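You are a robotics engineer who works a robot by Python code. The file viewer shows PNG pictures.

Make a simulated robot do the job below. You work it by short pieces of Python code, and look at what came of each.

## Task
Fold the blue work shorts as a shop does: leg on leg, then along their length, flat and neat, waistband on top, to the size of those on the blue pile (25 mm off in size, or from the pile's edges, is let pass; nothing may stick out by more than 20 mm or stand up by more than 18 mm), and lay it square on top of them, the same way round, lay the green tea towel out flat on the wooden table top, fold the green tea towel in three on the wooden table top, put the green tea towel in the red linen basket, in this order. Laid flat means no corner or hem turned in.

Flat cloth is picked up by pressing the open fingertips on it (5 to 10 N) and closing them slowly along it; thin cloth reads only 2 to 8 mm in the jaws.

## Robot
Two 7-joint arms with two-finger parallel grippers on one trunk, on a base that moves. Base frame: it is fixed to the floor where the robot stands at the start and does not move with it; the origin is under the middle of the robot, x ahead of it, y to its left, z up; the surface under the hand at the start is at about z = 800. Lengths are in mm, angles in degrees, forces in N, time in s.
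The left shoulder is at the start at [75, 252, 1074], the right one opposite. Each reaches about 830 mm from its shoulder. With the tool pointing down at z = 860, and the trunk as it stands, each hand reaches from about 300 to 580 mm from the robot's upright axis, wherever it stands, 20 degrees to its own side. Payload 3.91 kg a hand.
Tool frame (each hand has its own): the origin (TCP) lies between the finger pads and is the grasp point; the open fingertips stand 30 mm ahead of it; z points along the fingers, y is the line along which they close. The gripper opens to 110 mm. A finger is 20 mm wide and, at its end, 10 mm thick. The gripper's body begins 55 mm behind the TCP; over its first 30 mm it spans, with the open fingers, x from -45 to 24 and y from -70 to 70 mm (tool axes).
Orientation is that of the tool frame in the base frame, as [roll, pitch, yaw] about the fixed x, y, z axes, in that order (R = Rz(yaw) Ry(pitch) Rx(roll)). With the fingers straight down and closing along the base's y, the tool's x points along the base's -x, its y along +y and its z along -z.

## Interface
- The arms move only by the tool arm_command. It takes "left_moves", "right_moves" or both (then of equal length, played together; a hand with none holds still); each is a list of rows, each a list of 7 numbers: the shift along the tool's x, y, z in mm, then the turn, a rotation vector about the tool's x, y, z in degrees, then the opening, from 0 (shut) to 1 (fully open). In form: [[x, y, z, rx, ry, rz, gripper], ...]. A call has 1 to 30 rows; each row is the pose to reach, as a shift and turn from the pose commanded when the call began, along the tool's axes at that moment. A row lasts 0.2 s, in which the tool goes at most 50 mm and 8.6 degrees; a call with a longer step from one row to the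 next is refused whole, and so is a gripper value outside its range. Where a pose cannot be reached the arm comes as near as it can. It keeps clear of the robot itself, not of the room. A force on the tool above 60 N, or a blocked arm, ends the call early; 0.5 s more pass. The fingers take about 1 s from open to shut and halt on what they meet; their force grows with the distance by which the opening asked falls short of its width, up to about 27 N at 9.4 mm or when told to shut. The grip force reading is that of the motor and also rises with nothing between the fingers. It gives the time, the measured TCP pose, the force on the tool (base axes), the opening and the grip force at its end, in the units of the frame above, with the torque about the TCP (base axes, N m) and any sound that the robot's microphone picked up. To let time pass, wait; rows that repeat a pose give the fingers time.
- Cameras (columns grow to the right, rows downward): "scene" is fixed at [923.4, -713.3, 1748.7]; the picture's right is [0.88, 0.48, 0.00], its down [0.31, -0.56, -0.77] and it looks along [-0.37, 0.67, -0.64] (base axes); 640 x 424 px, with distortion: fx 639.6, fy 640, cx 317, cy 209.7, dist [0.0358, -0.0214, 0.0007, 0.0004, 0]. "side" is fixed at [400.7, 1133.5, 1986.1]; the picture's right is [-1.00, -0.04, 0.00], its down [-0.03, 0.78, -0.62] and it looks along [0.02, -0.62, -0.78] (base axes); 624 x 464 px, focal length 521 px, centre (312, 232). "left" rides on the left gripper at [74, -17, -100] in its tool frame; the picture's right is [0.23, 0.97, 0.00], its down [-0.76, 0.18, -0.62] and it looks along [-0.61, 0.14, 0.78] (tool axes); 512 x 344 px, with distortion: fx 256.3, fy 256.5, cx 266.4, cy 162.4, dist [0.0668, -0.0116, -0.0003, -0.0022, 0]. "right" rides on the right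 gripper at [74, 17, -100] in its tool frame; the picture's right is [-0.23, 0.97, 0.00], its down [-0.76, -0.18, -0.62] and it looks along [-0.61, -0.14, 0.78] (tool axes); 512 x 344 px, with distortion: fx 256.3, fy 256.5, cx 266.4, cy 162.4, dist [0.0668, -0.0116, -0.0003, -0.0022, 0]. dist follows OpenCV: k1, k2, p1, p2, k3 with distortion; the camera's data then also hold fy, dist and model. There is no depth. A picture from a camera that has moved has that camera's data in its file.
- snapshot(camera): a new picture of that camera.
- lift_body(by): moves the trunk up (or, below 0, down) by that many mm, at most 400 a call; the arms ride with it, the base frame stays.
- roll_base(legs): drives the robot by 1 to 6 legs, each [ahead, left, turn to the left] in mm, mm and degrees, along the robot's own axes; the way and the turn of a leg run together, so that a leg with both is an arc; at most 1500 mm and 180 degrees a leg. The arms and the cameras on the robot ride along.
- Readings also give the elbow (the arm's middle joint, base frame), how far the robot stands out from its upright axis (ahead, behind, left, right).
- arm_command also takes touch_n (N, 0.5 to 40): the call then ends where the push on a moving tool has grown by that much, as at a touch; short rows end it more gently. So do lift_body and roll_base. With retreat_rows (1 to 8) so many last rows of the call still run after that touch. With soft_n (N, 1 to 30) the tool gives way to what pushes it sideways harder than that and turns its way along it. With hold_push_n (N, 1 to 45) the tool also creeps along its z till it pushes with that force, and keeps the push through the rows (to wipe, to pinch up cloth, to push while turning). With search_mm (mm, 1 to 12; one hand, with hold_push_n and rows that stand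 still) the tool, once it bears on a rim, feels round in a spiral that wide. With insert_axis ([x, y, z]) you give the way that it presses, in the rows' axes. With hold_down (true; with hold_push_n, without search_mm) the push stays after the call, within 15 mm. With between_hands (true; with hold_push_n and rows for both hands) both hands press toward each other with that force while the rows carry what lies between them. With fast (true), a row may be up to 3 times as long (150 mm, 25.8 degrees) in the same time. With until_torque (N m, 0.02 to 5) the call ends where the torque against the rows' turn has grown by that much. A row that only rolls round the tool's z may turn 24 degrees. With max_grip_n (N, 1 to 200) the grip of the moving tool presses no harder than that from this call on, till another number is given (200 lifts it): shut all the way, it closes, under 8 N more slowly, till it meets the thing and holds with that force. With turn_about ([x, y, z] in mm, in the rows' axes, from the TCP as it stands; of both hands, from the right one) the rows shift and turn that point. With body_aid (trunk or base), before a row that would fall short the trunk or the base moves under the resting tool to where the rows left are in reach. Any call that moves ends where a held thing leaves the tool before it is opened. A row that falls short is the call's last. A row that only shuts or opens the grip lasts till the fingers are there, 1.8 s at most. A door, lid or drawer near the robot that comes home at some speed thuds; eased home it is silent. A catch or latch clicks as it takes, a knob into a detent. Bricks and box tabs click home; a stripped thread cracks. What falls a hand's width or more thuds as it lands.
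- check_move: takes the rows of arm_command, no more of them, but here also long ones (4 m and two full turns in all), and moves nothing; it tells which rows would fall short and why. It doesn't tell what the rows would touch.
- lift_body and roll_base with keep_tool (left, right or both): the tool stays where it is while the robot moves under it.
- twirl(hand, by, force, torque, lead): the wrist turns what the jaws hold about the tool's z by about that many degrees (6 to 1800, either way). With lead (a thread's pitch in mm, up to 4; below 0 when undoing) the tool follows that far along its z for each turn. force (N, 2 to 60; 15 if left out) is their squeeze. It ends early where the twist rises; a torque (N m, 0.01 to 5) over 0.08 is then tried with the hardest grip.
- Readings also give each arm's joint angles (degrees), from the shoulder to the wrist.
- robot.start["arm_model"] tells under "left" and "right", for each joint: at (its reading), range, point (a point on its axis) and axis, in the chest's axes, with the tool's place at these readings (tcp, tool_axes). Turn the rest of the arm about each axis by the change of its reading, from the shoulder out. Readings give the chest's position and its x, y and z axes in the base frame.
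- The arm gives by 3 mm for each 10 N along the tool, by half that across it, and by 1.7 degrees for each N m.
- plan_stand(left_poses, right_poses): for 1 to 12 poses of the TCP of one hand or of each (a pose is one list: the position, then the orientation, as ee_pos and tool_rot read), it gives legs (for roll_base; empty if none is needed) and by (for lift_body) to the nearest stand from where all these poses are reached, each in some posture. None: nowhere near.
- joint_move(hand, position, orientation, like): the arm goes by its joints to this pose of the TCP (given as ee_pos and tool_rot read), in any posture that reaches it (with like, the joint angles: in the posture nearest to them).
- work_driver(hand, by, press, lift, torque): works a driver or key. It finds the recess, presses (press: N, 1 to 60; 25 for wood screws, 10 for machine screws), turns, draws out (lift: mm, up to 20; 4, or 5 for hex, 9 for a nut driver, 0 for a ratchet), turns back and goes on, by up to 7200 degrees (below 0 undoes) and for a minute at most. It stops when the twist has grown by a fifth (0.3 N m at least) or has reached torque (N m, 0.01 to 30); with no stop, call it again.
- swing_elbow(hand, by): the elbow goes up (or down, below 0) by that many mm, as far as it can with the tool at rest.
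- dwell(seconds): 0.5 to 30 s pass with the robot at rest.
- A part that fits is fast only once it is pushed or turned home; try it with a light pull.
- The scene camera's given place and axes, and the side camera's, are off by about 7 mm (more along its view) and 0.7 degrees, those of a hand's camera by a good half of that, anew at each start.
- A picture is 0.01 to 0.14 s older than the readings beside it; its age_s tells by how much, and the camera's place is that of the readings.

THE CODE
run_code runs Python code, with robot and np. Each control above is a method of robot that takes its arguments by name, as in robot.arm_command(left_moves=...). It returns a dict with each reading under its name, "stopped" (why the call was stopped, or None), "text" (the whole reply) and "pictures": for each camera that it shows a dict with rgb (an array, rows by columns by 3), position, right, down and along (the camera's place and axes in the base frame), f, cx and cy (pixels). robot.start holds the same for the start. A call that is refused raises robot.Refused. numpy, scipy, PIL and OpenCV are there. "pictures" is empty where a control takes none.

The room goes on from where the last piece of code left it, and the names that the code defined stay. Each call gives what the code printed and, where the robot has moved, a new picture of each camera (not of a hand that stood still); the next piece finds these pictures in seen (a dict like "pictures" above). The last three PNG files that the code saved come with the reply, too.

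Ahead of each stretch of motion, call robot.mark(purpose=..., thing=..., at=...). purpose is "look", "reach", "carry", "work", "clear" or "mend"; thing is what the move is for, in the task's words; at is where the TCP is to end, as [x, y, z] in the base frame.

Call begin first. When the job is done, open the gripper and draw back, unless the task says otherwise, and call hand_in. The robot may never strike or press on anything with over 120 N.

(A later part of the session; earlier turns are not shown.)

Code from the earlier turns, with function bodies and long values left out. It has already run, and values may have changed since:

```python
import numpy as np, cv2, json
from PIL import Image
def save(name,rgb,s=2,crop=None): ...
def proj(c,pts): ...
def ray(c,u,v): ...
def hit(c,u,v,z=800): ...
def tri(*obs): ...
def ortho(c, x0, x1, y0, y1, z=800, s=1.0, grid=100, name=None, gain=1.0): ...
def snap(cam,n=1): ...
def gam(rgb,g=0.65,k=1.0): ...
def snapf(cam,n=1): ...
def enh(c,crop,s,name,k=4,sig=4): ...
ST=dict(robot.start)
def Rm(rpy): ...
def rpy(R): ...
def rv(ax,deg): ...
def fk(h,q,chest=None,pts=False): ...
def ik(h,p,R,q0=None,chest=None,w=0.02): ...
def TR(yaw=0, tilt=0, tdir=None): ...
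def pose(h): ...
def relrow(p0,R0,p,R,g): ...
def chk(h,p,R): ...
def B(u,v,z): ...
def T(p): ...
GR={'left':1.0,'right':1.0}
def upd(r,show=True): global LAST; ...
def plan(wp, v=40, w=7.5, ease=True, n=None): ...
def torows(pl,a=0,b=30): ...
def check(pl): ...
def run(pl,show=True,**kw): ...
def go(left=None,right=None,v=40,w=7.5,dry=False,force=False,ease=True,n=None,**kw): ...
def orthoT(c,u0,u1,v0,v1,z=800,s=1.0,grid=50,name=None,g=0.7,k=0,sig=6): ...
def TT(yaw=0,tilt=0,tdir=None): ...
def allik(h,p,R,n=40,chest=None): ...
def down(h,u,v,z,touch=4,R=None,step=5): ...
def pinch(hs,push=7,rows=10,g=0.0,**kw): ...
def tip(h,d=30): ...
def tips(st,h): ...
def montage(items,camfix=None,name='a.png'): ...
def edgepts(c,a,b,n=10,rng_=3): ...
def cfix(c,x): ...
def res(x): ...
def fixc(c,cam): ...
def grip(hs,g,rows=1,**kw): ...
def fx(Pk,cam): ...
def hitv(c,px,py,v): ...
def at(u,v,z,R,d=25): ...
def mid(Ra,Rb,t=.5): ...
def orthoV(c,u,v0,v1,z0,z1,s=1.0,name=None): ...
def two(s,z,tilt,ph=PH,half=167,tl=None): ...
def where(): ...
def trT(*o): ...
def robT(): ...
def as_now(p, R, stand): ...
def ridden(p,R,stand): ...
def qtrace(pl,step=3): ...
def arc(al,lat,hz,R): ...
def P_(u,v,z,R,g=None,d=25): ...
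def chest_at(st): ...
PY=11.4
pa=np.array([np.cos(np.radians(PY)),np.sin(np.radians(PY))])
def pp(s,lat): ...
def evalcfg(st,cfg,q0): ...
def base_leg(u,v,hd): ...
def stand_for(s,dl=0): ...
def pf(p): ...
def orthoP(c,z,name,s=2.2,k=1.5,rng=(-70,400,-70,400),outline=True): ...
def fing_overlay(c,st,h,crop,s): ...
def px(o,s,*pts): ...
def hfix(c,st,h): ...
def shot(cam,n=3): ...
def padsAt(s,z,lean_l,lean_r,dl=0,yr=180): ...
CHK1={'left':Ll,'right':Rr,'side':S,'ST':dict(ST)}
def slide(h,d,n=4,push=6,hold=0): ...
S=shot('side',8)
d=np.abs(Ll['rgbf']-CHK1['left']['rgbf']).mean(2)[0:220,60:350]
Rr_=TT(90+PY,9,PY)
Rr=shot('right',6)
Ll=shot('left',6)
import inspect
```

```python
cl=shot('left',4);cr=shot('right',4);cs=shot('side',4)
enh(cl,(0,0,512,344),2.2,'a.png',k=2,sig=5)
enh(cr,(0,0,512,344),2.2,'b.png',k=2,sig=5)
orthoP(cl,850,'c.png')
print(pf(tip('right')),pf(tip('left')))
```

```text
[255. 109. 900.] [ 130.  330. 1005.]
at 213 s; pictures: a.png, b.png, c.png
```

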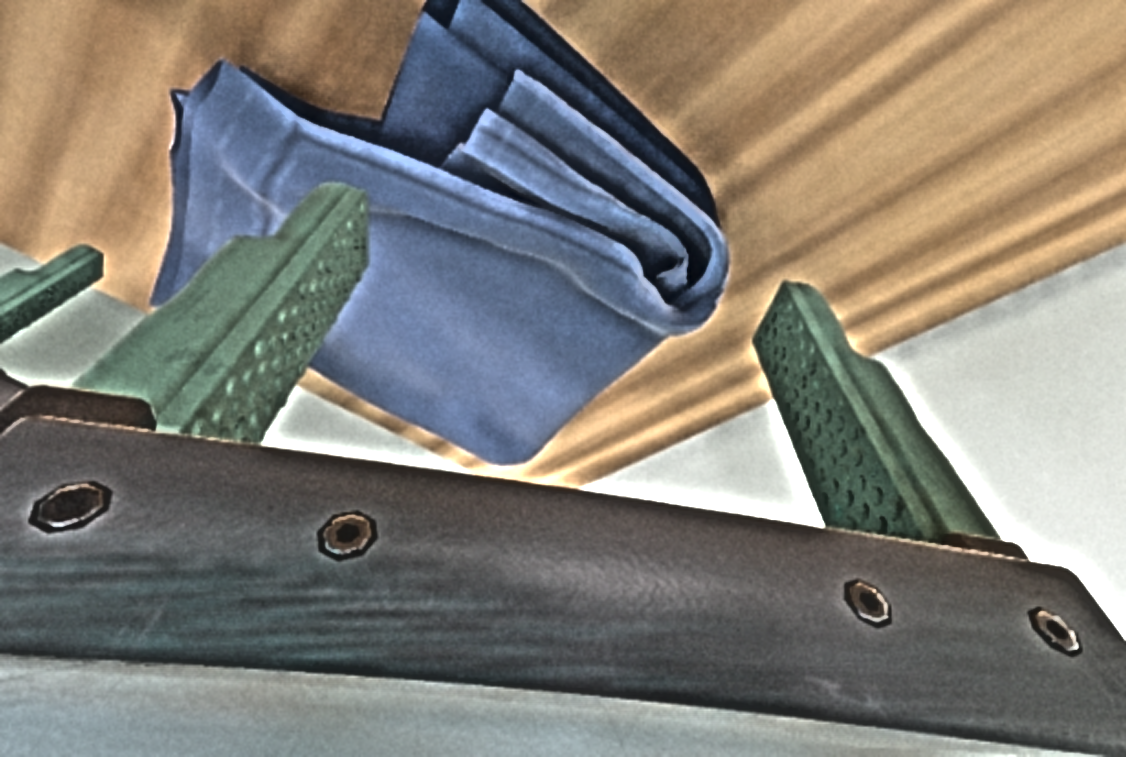

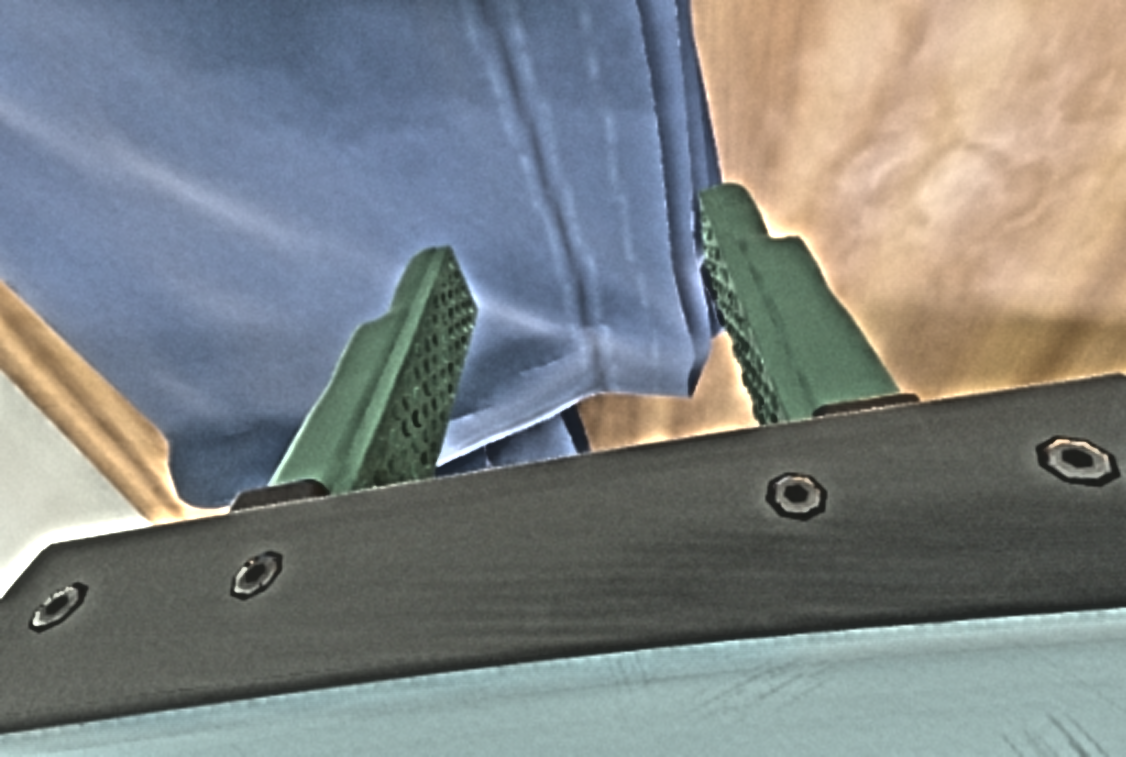

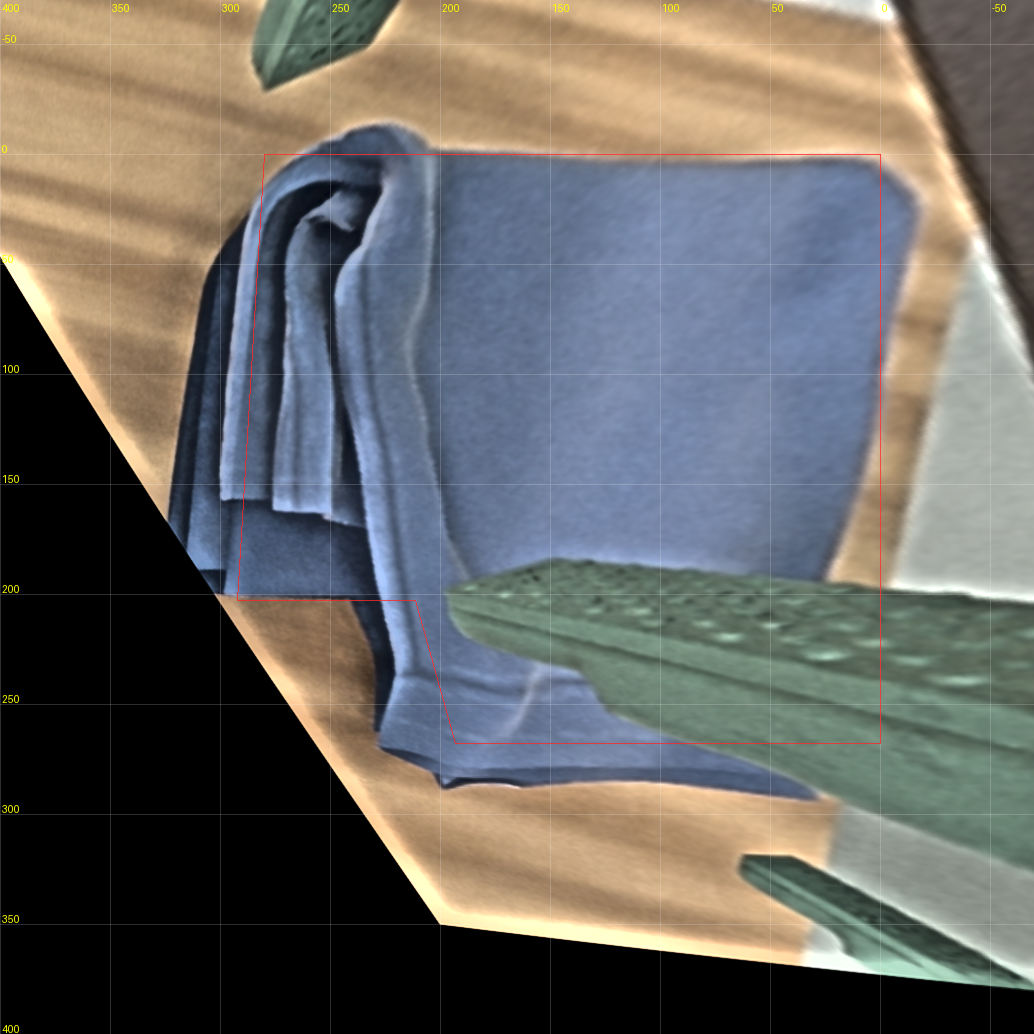

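```python
Rr_=TT(90+PY,9,PY)
w1=P_(*pp(268,112),858,Rr_,None,30)
w2=P_(*pp(268,112),826,Rr_,None,30)
robot.mark(purpose='reach',thing='blue work shorts',at=[float(x) for x in w2[0]])
go(right=[w1],v=20)
r=down('right',*T(w2[0]),touch=5,step=3)
print(pf(tip('right')),r['stopped'])
cr=shot('right',3);cl=shot('left',3)
enh(cr,(100,0,400,260),3.2,'b.png',k=2,sig=5)
enh(cl,(0,0,300,200),3.2,'a.png',k=2,sig=5)
```

```text
t=214.5 stop=None
  l uvz=[ 616.7 -506.2 1034.7] rot=[-178.4, 9.8, 130.0] F=[0.2, 0.1, -0.5] gap=99.8 gf=0.1 q=[133, 10, -79, 86, 97, -95, 30]
  r uvz=[ 522.2 -753.   887.9] rot=[-170.7, 0.4, -68.8] F=[0.1, -0.3, 0.5] gap=58.6 gf=0.1 q=[114, 64, -80, 120, 84, -86, -59]
   right joints allow a turn about the tool's z of: [230.0, -110.0]
t=217.3 stop=stopped in row 11 (right hand): the force on the tool changed by as much as was asked; the commanded pose now lies on the row's line, as far along as the tool got
  l uvz=[ 616.6 -506.  1034.7] rot=[-178.4, 9.8, 130.0] F=[0.2, 0.1, -0.3] gap=99.8 gf=0.0 q=[133, 10, -79, 86, 97, -95, 30]
  r uvz=[ 522.5 -752.4  862.2] rot=[-170.7, 0.3, -68.8] F=[-0.5, -0.3, 3.0] gap=58.6 gf=0.0 q=[112, 64, -83, 120, 81, -82, -59]
   right joints allow a turn about the tool's z of: [230.0, -110.0] | stopped in row 11 (right hand): the force on the tool changed by as much as was asked; the commanded pose now lies on the row's line, as far along as the tool got
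[267. 112. 833.] stopped in row 11 (right hand): the force on the tool changed by as much as was asked; the commanded pose now lies on the row's line, as far along as the tool got
at 217 s; pictures: scene, right, side, b.png, a.png
```

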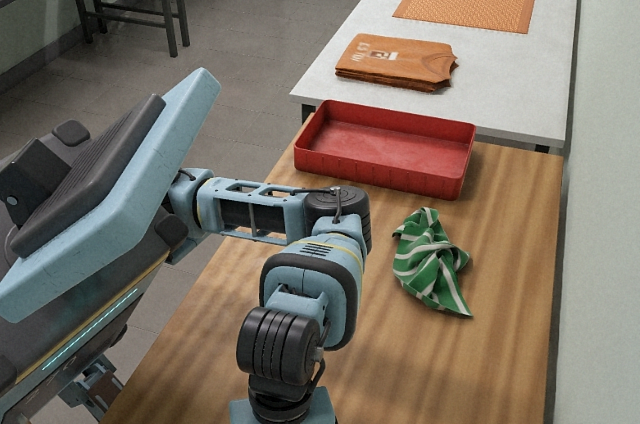

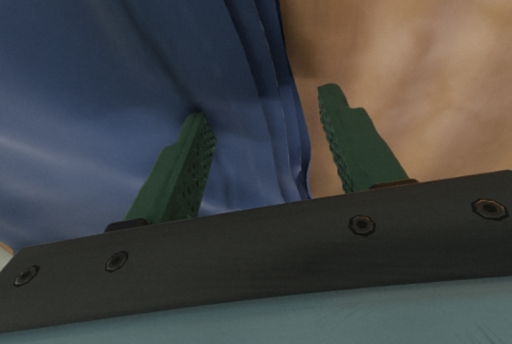

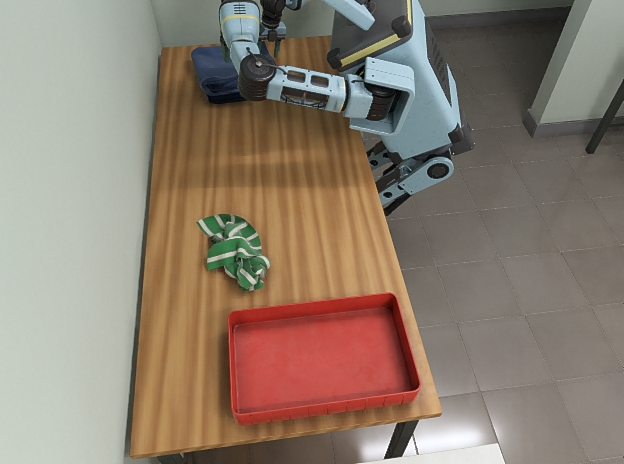

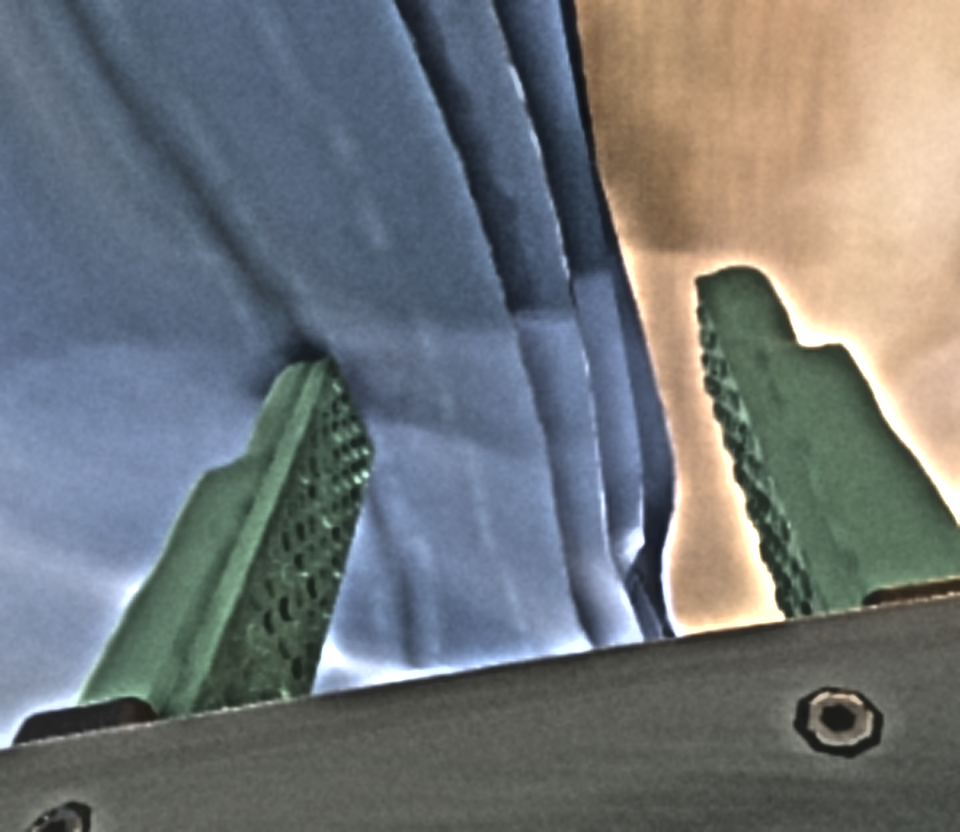

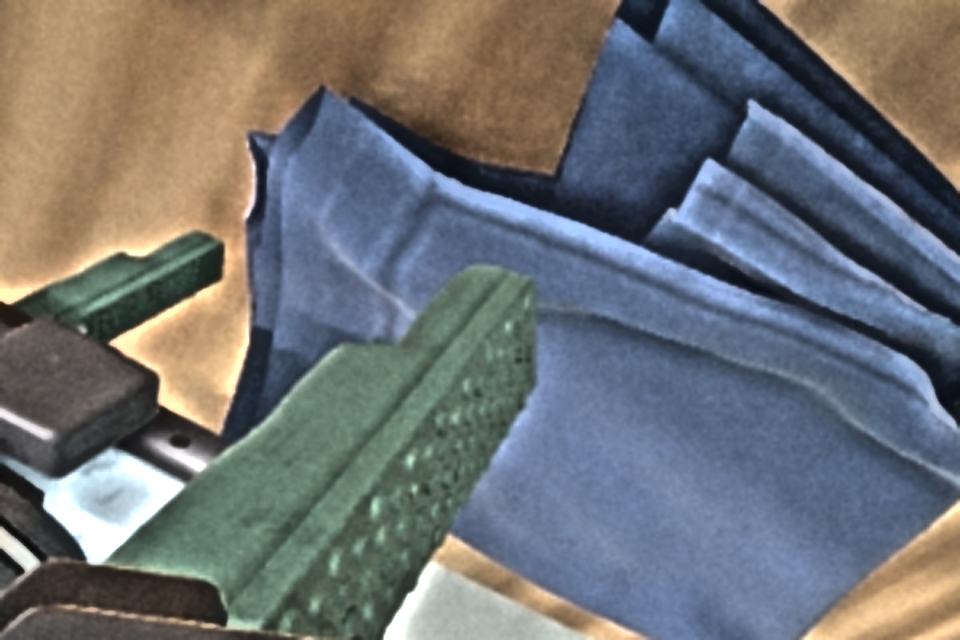

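```python
def pinch_s(h,dvec,push=6,rows=10,g=0.0,lag=1):
    p0,R0=pose(h);dd=R0.T@np.asarray(dvec,float);dd[2]=0
    gs=np.r_[GR[h],GR[h],np.linspace(GR[h],g,rows+1)[1:],g,g]
    fr=np.r_[np.zeros(2-lag),np.linspace(0,1,rows+1)[1:],np.ones(2+lag)]
    r=robot.arm_command(**{h+'_moves':[[float(dd[0]*f),float(dd[1]*f),0,0,0,0,float(x)] for f,x in zip(fr,gs)]},hold_push_n=push)
    GR[h]=g;return upd(r)
dv=B(*(pa*25),0)
print(pose('right')[1].T@dv)
robot.mark(purpose='reach',thing='blue work shorts',at=[float(x) for x in pose('right')[0]+dv])
r=pinch_s('right',dv,push=6,rows=10,lag=0)
print(pf(tip('right')),r['stopped'])
cr=shot('right',3);cl=shot('left',3)
enh(cr,(100,0,400,260),3.2,'b.png',k=2,sig=5)
enh(cl,(0,0,300,200),3.2,'a.png',k=2,sig=5)
```

```text
[  0.04363261 -24.67139225   4.03986392]
t=220.4 stop=None
  l uvz=[ 616.5 -506.  1034.8] rot=[-178.4, 9.8, 130.0] F=[0.0, 0.0, -0.3] gap=99.8 gf=0.0 q=[133, 10, -79, 86, 97, -95, 30]
  r uvz=[ 544.8 -747.2  867.6] rot=[-170.8, 0.1, -69.0] F=[-2.3, -0.8, 4.8] gap=9.9 gf=26.3 q=[113, 60, -82, 115, 81, -84, -59]
   right joints allow a turn about the tool's z of: [230.0, -110.0]
[245. 113. 838.] None
at 220 s; pictures: scene, right, side, b.png, a.png
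```

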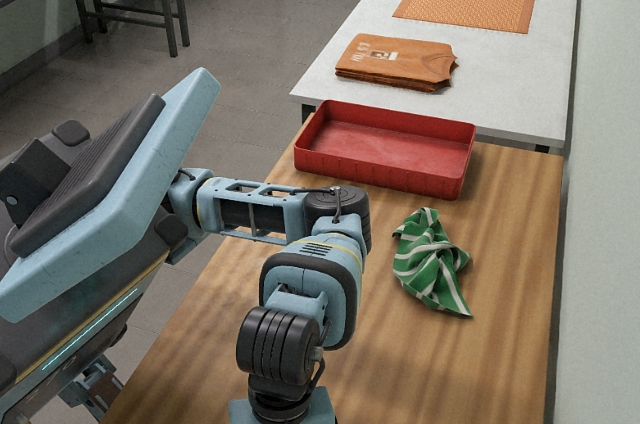

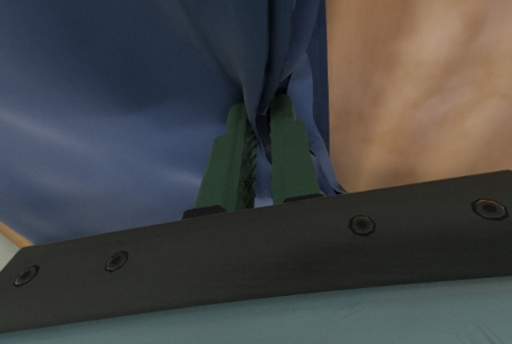

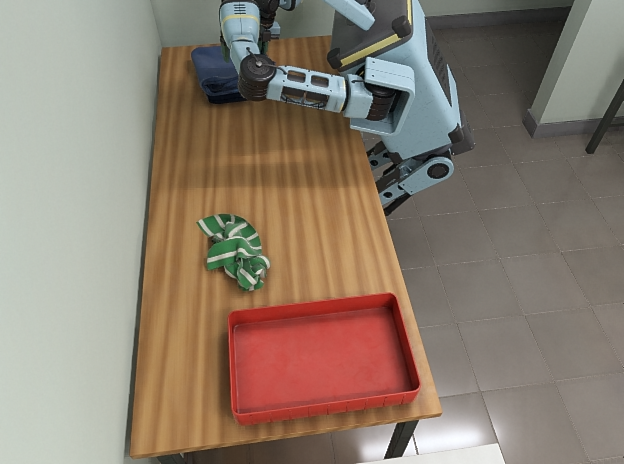

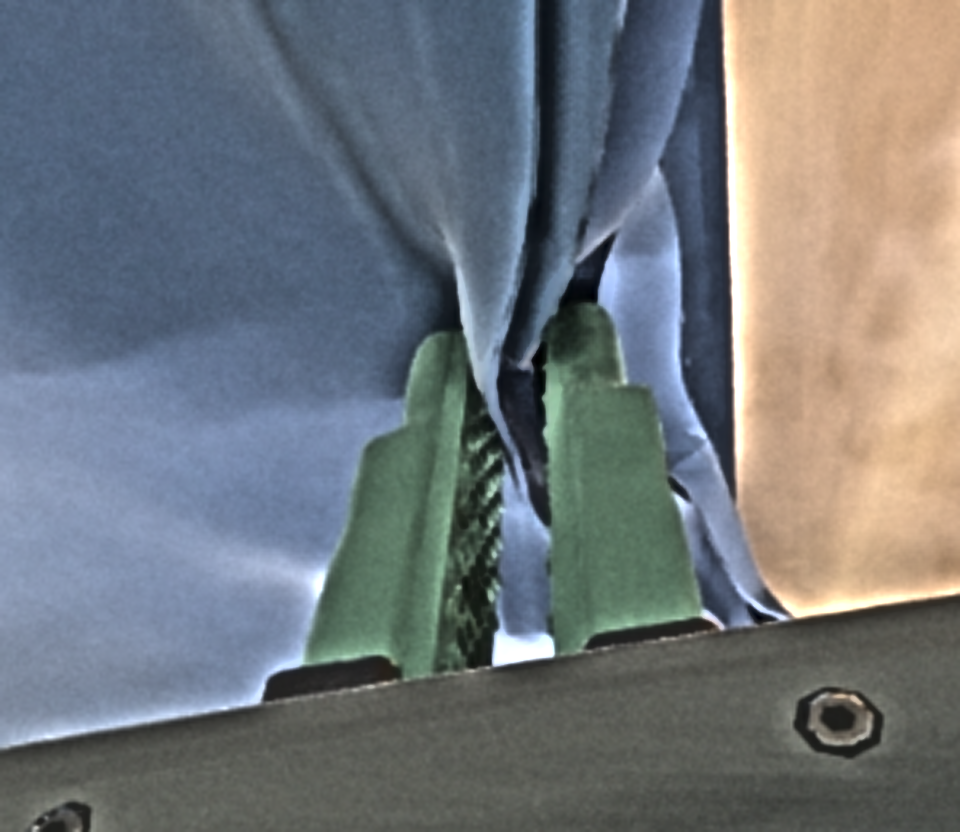

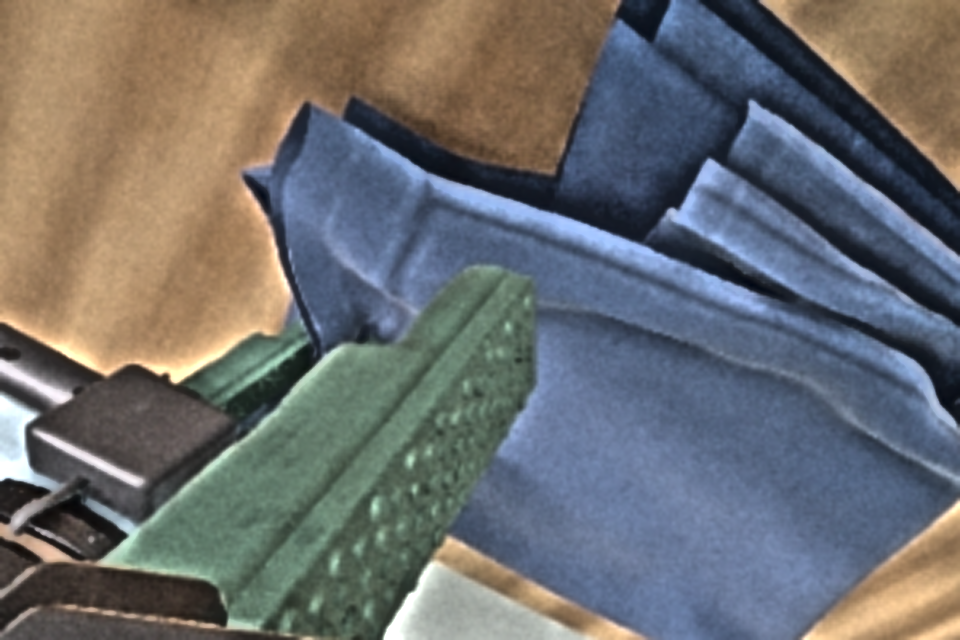

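```python
R1=TT(90+PY,12,PY)
w=P_(*pp(215,112),885,R1,None,30)
robot.mark(purpose='work',thing='blue work shorts',at=[float(x) for x in w[0]])
go(right=[w],v=15)
print(pf(tip('right')))
cr=shot('right',3);cl=shot('left',3)
enh(cr,(60,0,460,260),2.6,'b.png',k=2,sig=5)
enh(cl,(0,0,400,240),2.6,'a.png',k=2,sig=5)
```

```text
t=221.8 stop=None
  l uvz=[ 616.8 -506.2 1034.6] rot=[-178.4, 9.8, 130.0] F=[0.1, 0.3, -0.1] gap=99.8 gf=0.1 q=[133, 10, -79, 86, 97, -95, 30]
  r uvz=[ 574.5 -742.9  913.2] rot=[-168.2, 0.1, -68.9] F=[-1.1, 0.3, 0.1] gap=9.6 gf=25.5 q=[116, 57, -79, 111, 84, -87, -61]
   right joints allow a turn about the tool's z of: [230.0, -110.0]
[213. 111. 884.]
at 222 s; pictures: scene, right, side, b.png, a.png
```

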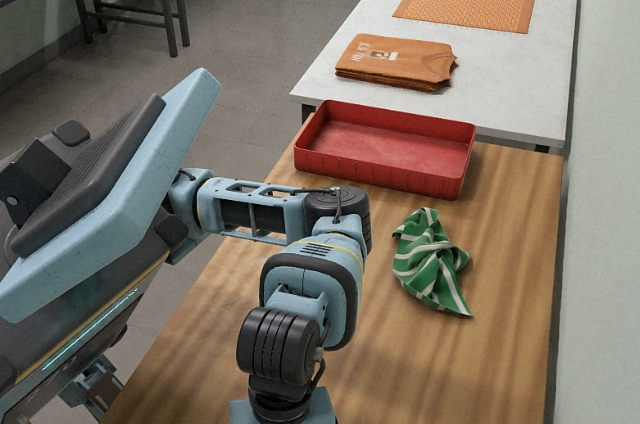

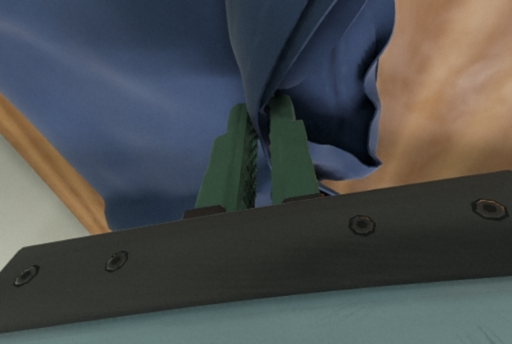

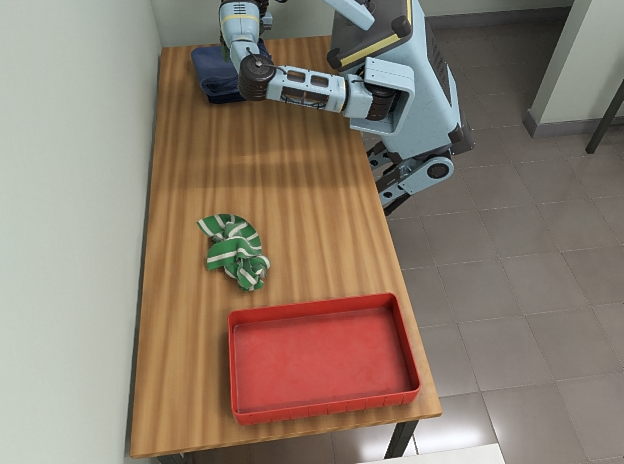

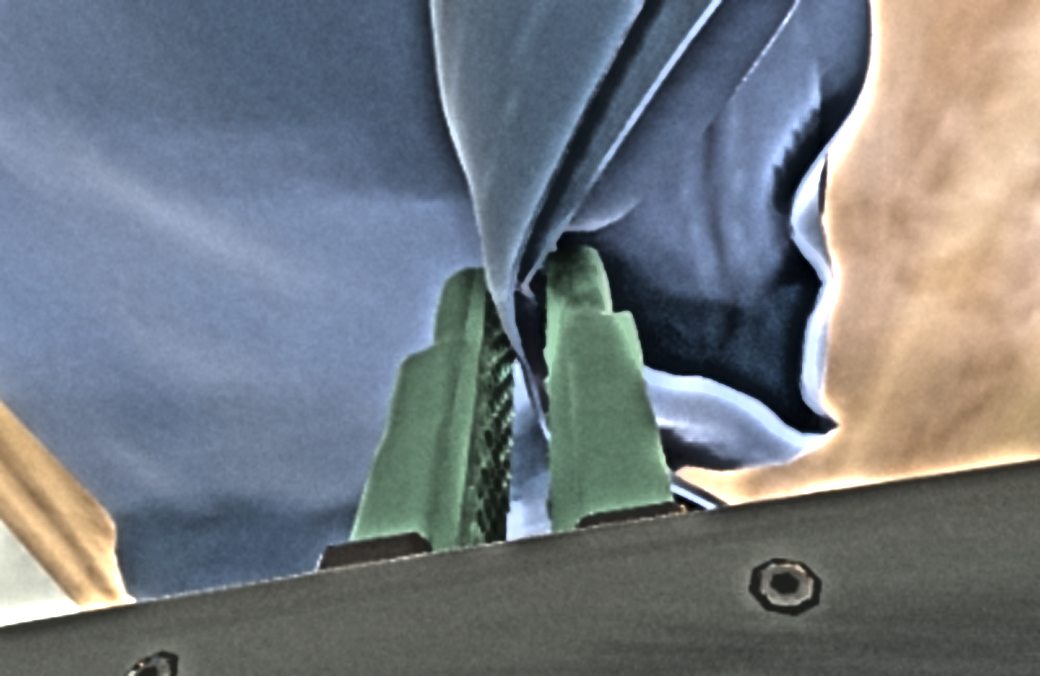

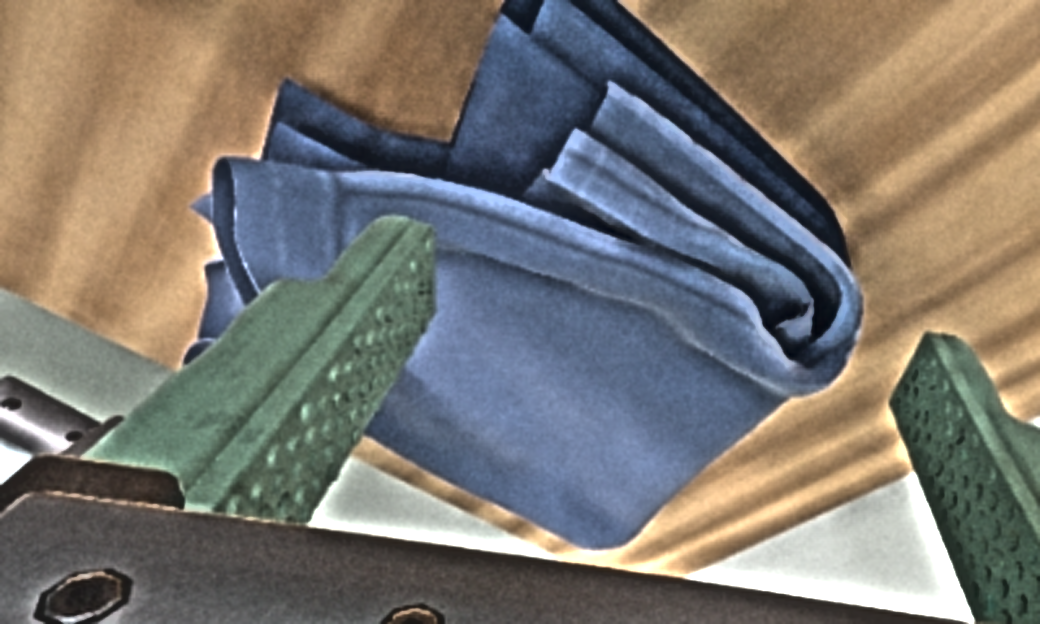

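```python
R2=TT(90+PY,22,PY)
w=P_(*pp(40,108),1045,R2,None,30)
pl=go(right=[w],v=25,dry=True)
robot.mark(purpose='work',thing='blue work shorts',at=[float(x) for x in w[0]])
go(right=[w],v=25)
print(pf(tip('right')))
cr=shot('right',3);cl=shot('left',3)
enh(cr,(0,0,512,344),2.0,'b.png',k=2,sig=5)
enh(cl,(0,0,512,344),2.0,'a.png',k=2,sig=5)
orthoP(cl,840,'c.png')
```

```text
rows 11 CHECK: every row is in reach
t=224.5 stop=None
  l uvz=[ 616.9 -506.2 1034.6] rot=[-178.4, 9.8, 130.0] F=[0.1, 0.1, -0.4] gap=99.8 gf=0.0 q=[132, 10, -79, 86, 96, -94, 30]
  r uvz=[ 739.4 -712.4 1073.5] rot=[-158.0, 0.0, -68.8] F=[-0.3, 0.2, -0.7] gap=9.6 gf=24.9 q=[130, 30, -73, 68, 84, -91, -76]
   right joints allow a turn about the tool's z of: [250.0, -90.0]
[  40.  108. 1046.]
at 225 s; pictures: scene, right, side, b.png, a.png, c.png
```

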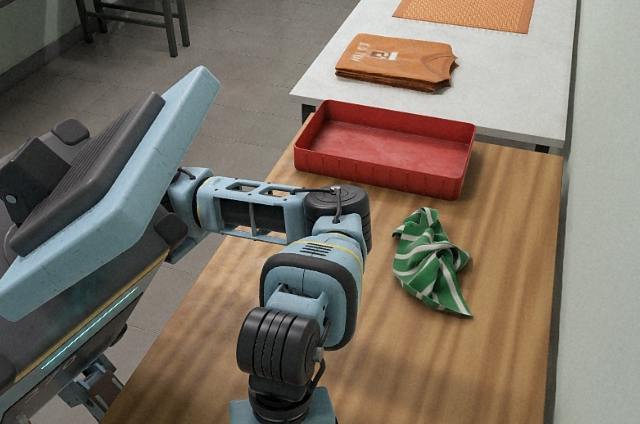

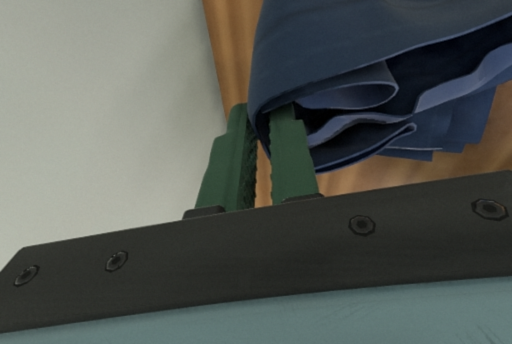

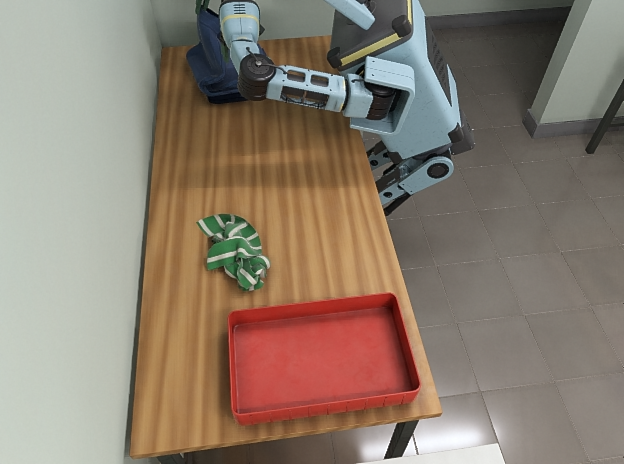

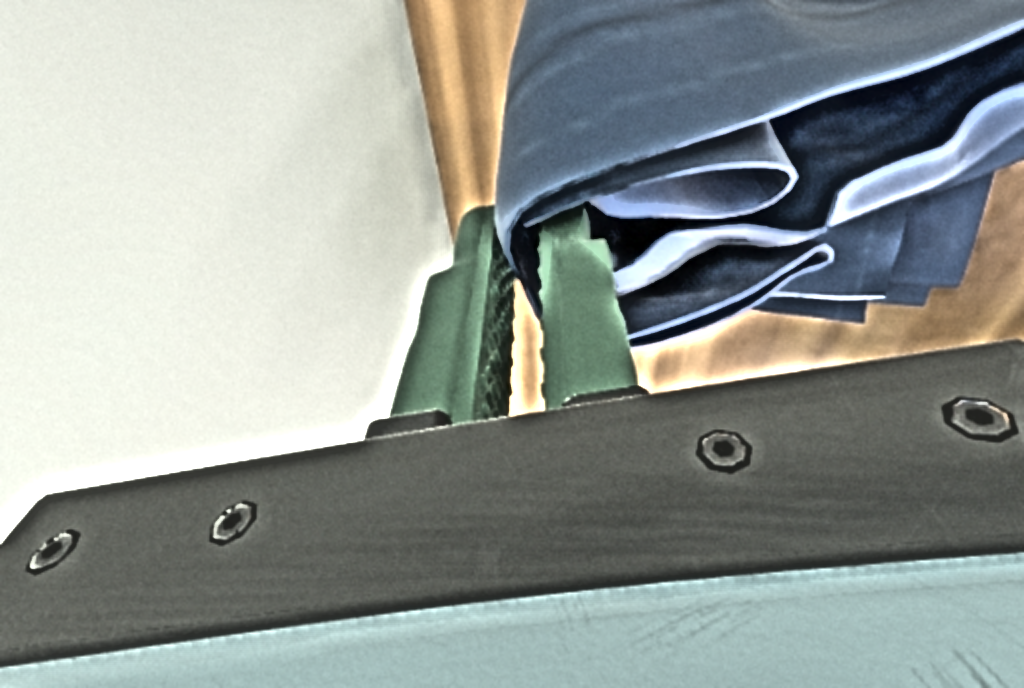

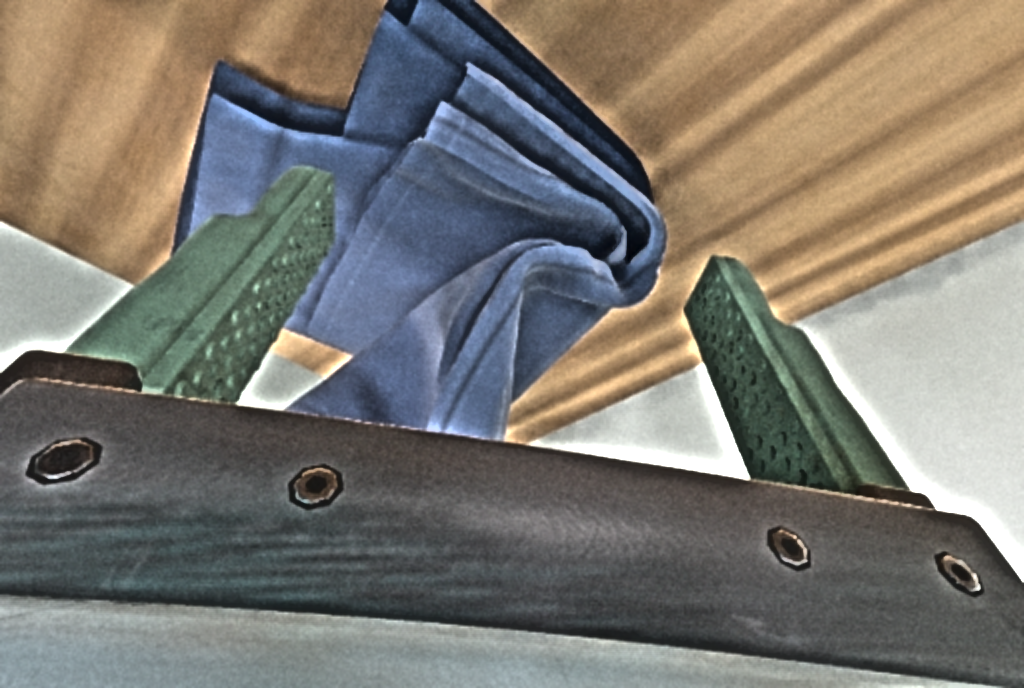

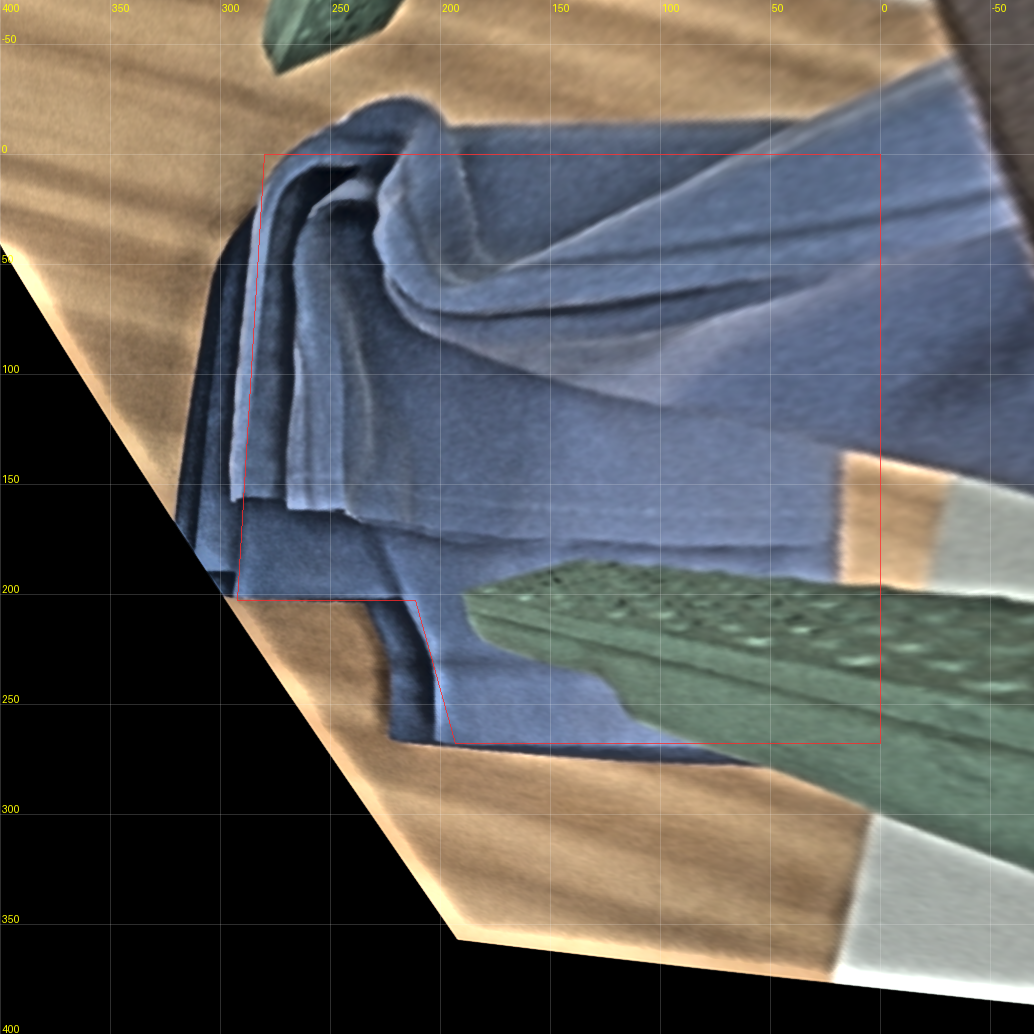

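```python
cs=shot('side',4)
enh(cs,(170,0,300,115),8,'a.png',k=2,sig=4)
def ray(c,px):
    a=hit(c,px[0],px[1],900);b=hit(c,px[0],px[1],800);o=np.array(c['position']);d=np.array(b)-np.array(a);return o,d/np.linalg.norm(d)
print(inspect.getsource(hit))
for px in [(413,127),(398,88),(415,112)]:
    o,d=ray(cr,px)
    for t in (150,170,190,210,230): print(px,t,pf(o+d*t),round(np.linalg.norm(o+d*t-tip('right',20))))
print(pf(cl['position']))
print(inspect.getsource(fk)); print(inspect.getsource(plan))
```

```text
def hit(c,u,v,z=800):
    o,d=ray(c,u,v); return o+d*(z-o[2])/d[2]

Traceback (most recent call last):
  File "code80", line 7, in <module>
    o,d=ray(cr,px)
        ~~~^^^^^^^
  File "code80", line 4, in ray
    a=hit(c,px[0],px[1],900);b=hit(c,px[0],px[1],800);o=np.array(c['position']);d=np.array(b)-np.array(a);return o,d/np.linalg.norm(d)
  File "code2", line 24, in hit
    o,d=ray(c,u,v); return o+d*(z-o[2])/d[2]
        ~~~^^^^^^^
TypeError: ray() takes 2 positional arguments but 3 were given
at 225 s; pictures: a.png
```

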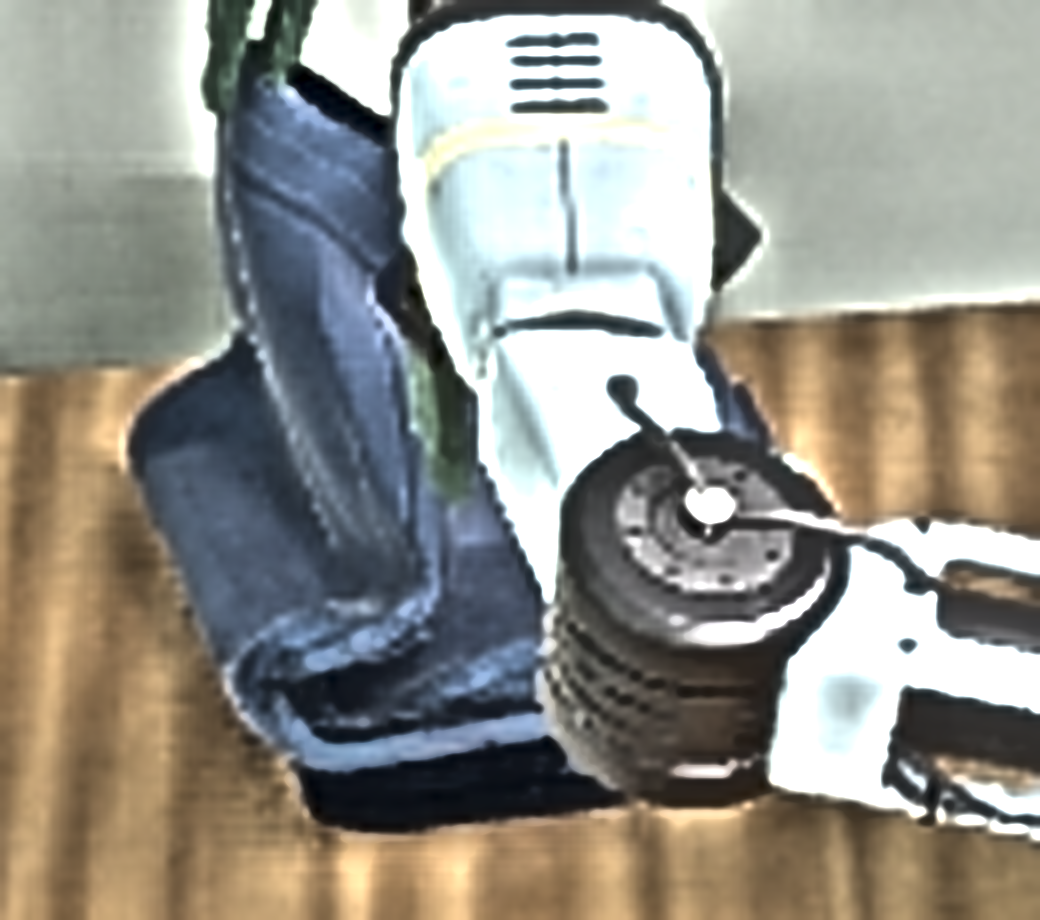

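```python
def ray(c,u,v):
    K=np.array([[c['f'],0,c['cx']],[0,c.get('fy',c['f']),c['cy']],[0,0,1.]])
    D=np.asarray(c['dist'],float) if c.get('dist') is not None else np.zeros(5)
    x,y=cv2.undistortPoints(np.array([[[u,v]]],float),K,D)[0,0]
    d=x*np.asarray(c['right'])+y*np.asarray(c['down'])+np.asarray(c['along'])
    return np.asarray(c['position'],float),d/np.linalg.norm(d)
for px in [(413,127),(398,88),(415,112)]:
    o,d=ray(cr,*px)
    for t in (150,170,190,210,230): print(px,t,pf(o+d*t),round(np.linalg.norm(o+d*t-tip('right',20))))
print(pf(cl['position']))
print(robot.start['arm_model']['left'])
```

```text
(413, 127) 150 [ 114.  123. 1032.] 75
(413, 127) 170 [ 116.  134. 1015.] 86
(413, 127) 190 [117. 145. 998.] 99
(413, 127) 210 [118. 156. 982.] 115
(413, 127) 230 [120. 167. 965.] 131
(398, 88) 150 [ 106.  107. 1022.] 70
(398, 88) 170 [ 106.  115. 1004.] 81
(398, 88) 190 [107. 124. 986.] 94
(398, 88) 210 [107. 133. 968.] 110
(398, 88) 230 [107. 142. 950.] 127
(415, 112) 150 [ 115.  117. 1028.] 76
(415, 112) 170 [ 116.  127. 1011.] 86
(415, 112) 190 [117. 137. 994.] 100
(415, 112) 210 [119. 147. 976.] 115
(415, 112) 230 [120. 157. 959.] 132
[ 170.  413. 1117.]
{'at': [-1.98, 131.87, 57.13, 99.6, 126.54, -96.83, 43.02], 'range': [[-66.0, 170.0], [-23.0, 147.0], [-147.0, 147.0], [2.0, 144.0], [-164.0, 164.0], [-115.0, 115.0], [-172.0, 172.0]], 'point': [[20.0, 182.0, 0.0], [20.0, 252.0, 0.0], [22.3, 326.3, 66.6], [44.6, 483.0, 240.2], [102.4, 435.7, 310.8], [217.7, 294.3, 412.4], [246.6, 293.8, 365.6]], 'axis': [[0.0, -1.0, 0.0], [0.9994, 0.0, -0.0345], [-0.023, -0.7447, -0.6671], [0.8254, 0.3623, -0.4329], [-0.5523, 0.677, -0.4865], [-0.5853, -0.7305, -0.3519], [-0.5237, 0.0092, 0.8518]], 'slides': [False, False, False, False, False, False, False], 'tcp':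 [317.3, 292.5, 250.6], 'tool_axes': [[-0.8519, 0.0009, -0.5238], [0.0056, 1.0, -0.0074], [0.5237, -0.0092, -0.8518]]}
at 225 s; pictures: none, as the robot has not moved
```

```python
def lean(yaw,fwd,right,ref=PY):
    t=np.hypot(fwd,right);return TT(yaw,t,ref+np.degrees(np.arctan2(-right,fwd)))
Rl_=lean(-90+PY,7,13)
wl=[P_(*pp(175,260),935,Rl_,0.55,30),P_(*pp(162,178),868,Rl_,0.46,30)]
pl=go(left=wl,v=25,dry=True);qtrace(pl)
q,e,a=ik('left',*wl[-1][:2]);print([pf(j) for j in fk('left',q,None,True)[2]])
print([pf(j) for j in fk('right',ST['right_joint angles'],None,True)[2]])
print(check(plan({'left':wl+[P_(*pp(160,175),830,Rl_,0.46,30),P_(*pp(140,175),836,Rl_,0.46,30),P_(*pp(175,175),836,Rl_,0.46,30)]})))
```

```text
rows 11 CHECK: every row is in reach
l 0 [132.  10. -79.  86.  96. -94.  30.] 0.0 0.0 elb [ 580. -181. 1143.]
l 3 [130.   4. -83.  87.  89. -89.  25.] 0.0 0.0 elb [ 576. -217. 1127.]
l 6 [126.  -5. -87.  79.  84. -83.  19.] 0.0 0.0 elb [ 563. -263. 1105.]
l 9 [123. -14. -90.  62.  82. -79.  11.] 0.0 0.0 elb [ 540. -311. 1081.]
l 10 [122. -15. -90.  59.  82. -79.   9.] 0.0 0.0 elb [ 536. -318. 1079.]
[array([ 440.,  706., 1075.]), array([ 411.,  770., 1075.]), array([ 334.,  707., 1077.]), array([ 173.,  536., 1082.]), array([ 158.,  434., 1082.]), array([ 189.,  227., 1081.]), array([ 182.,  215., 1028.])]
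[array([ 590.,  375., 1075.]), array([ 618.,  311., 1075.]), array([ 561.,  231., 1089.]), array([ 404.,   61., 1131.]), array([ 308.,   57., 1169.]), array([ 123.,  109., 1250.]), array([ 102.,  109., 1199.])]
every row is in reach
at 225 s; pictures: scene, side
```

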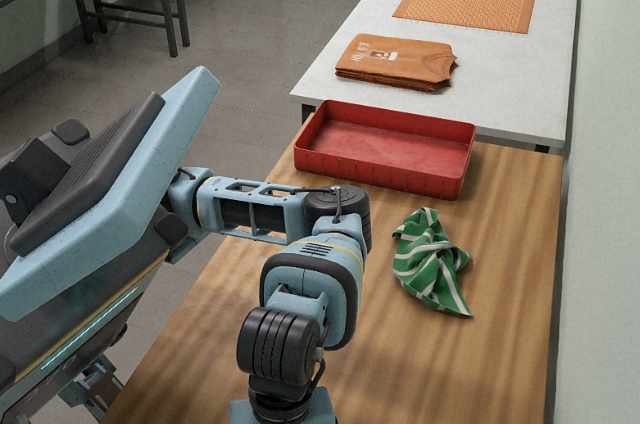

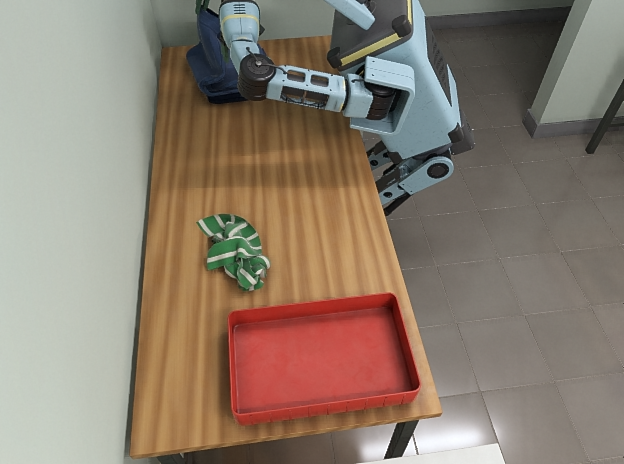

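```python
robot.mark(purpose='reach',thing='blue work shorts',at=[float(x) for x in wl[-1][0]])
go(left=wl,v=28)
cl=shot('left',4);cr=shot('right',3)
enh(cl,(0,0,512,344),2.0,'a.png',k=2,sig=5)
orthoP(cl,838,'c.png',s=3,rng=(0,300,0,330))
enh(cr,(0,0,512,344),2.0,'b.png',k=2,sig=5)
print(pf(tip('left')))
```

```text
t=227.7 stop=None
  l uvz=[ 612.6 -660.4  897.5] rot=[172.9, 12.9, 110.3] F=[0.2, 0.3, -0.4] gap=49.6 gf=0.0 q=[122, -15, -89, 59, 81, -79, 9]
  r uvz=[ 739.1 -712.6 1073.5] rot=[-158.0, 0.0, -68.8] F=[-0.4, 0.4, -0.3] gap=9.6 gf=25.2 q=[132, 30, -74, 68, 85, -91, -76]
   left joints allow a turn about the tool's z of: [30.0, -160.0]
[162. 178. 868.]
at 228 s; pictures: scene, left, side, a.png, c.png, b.png
```

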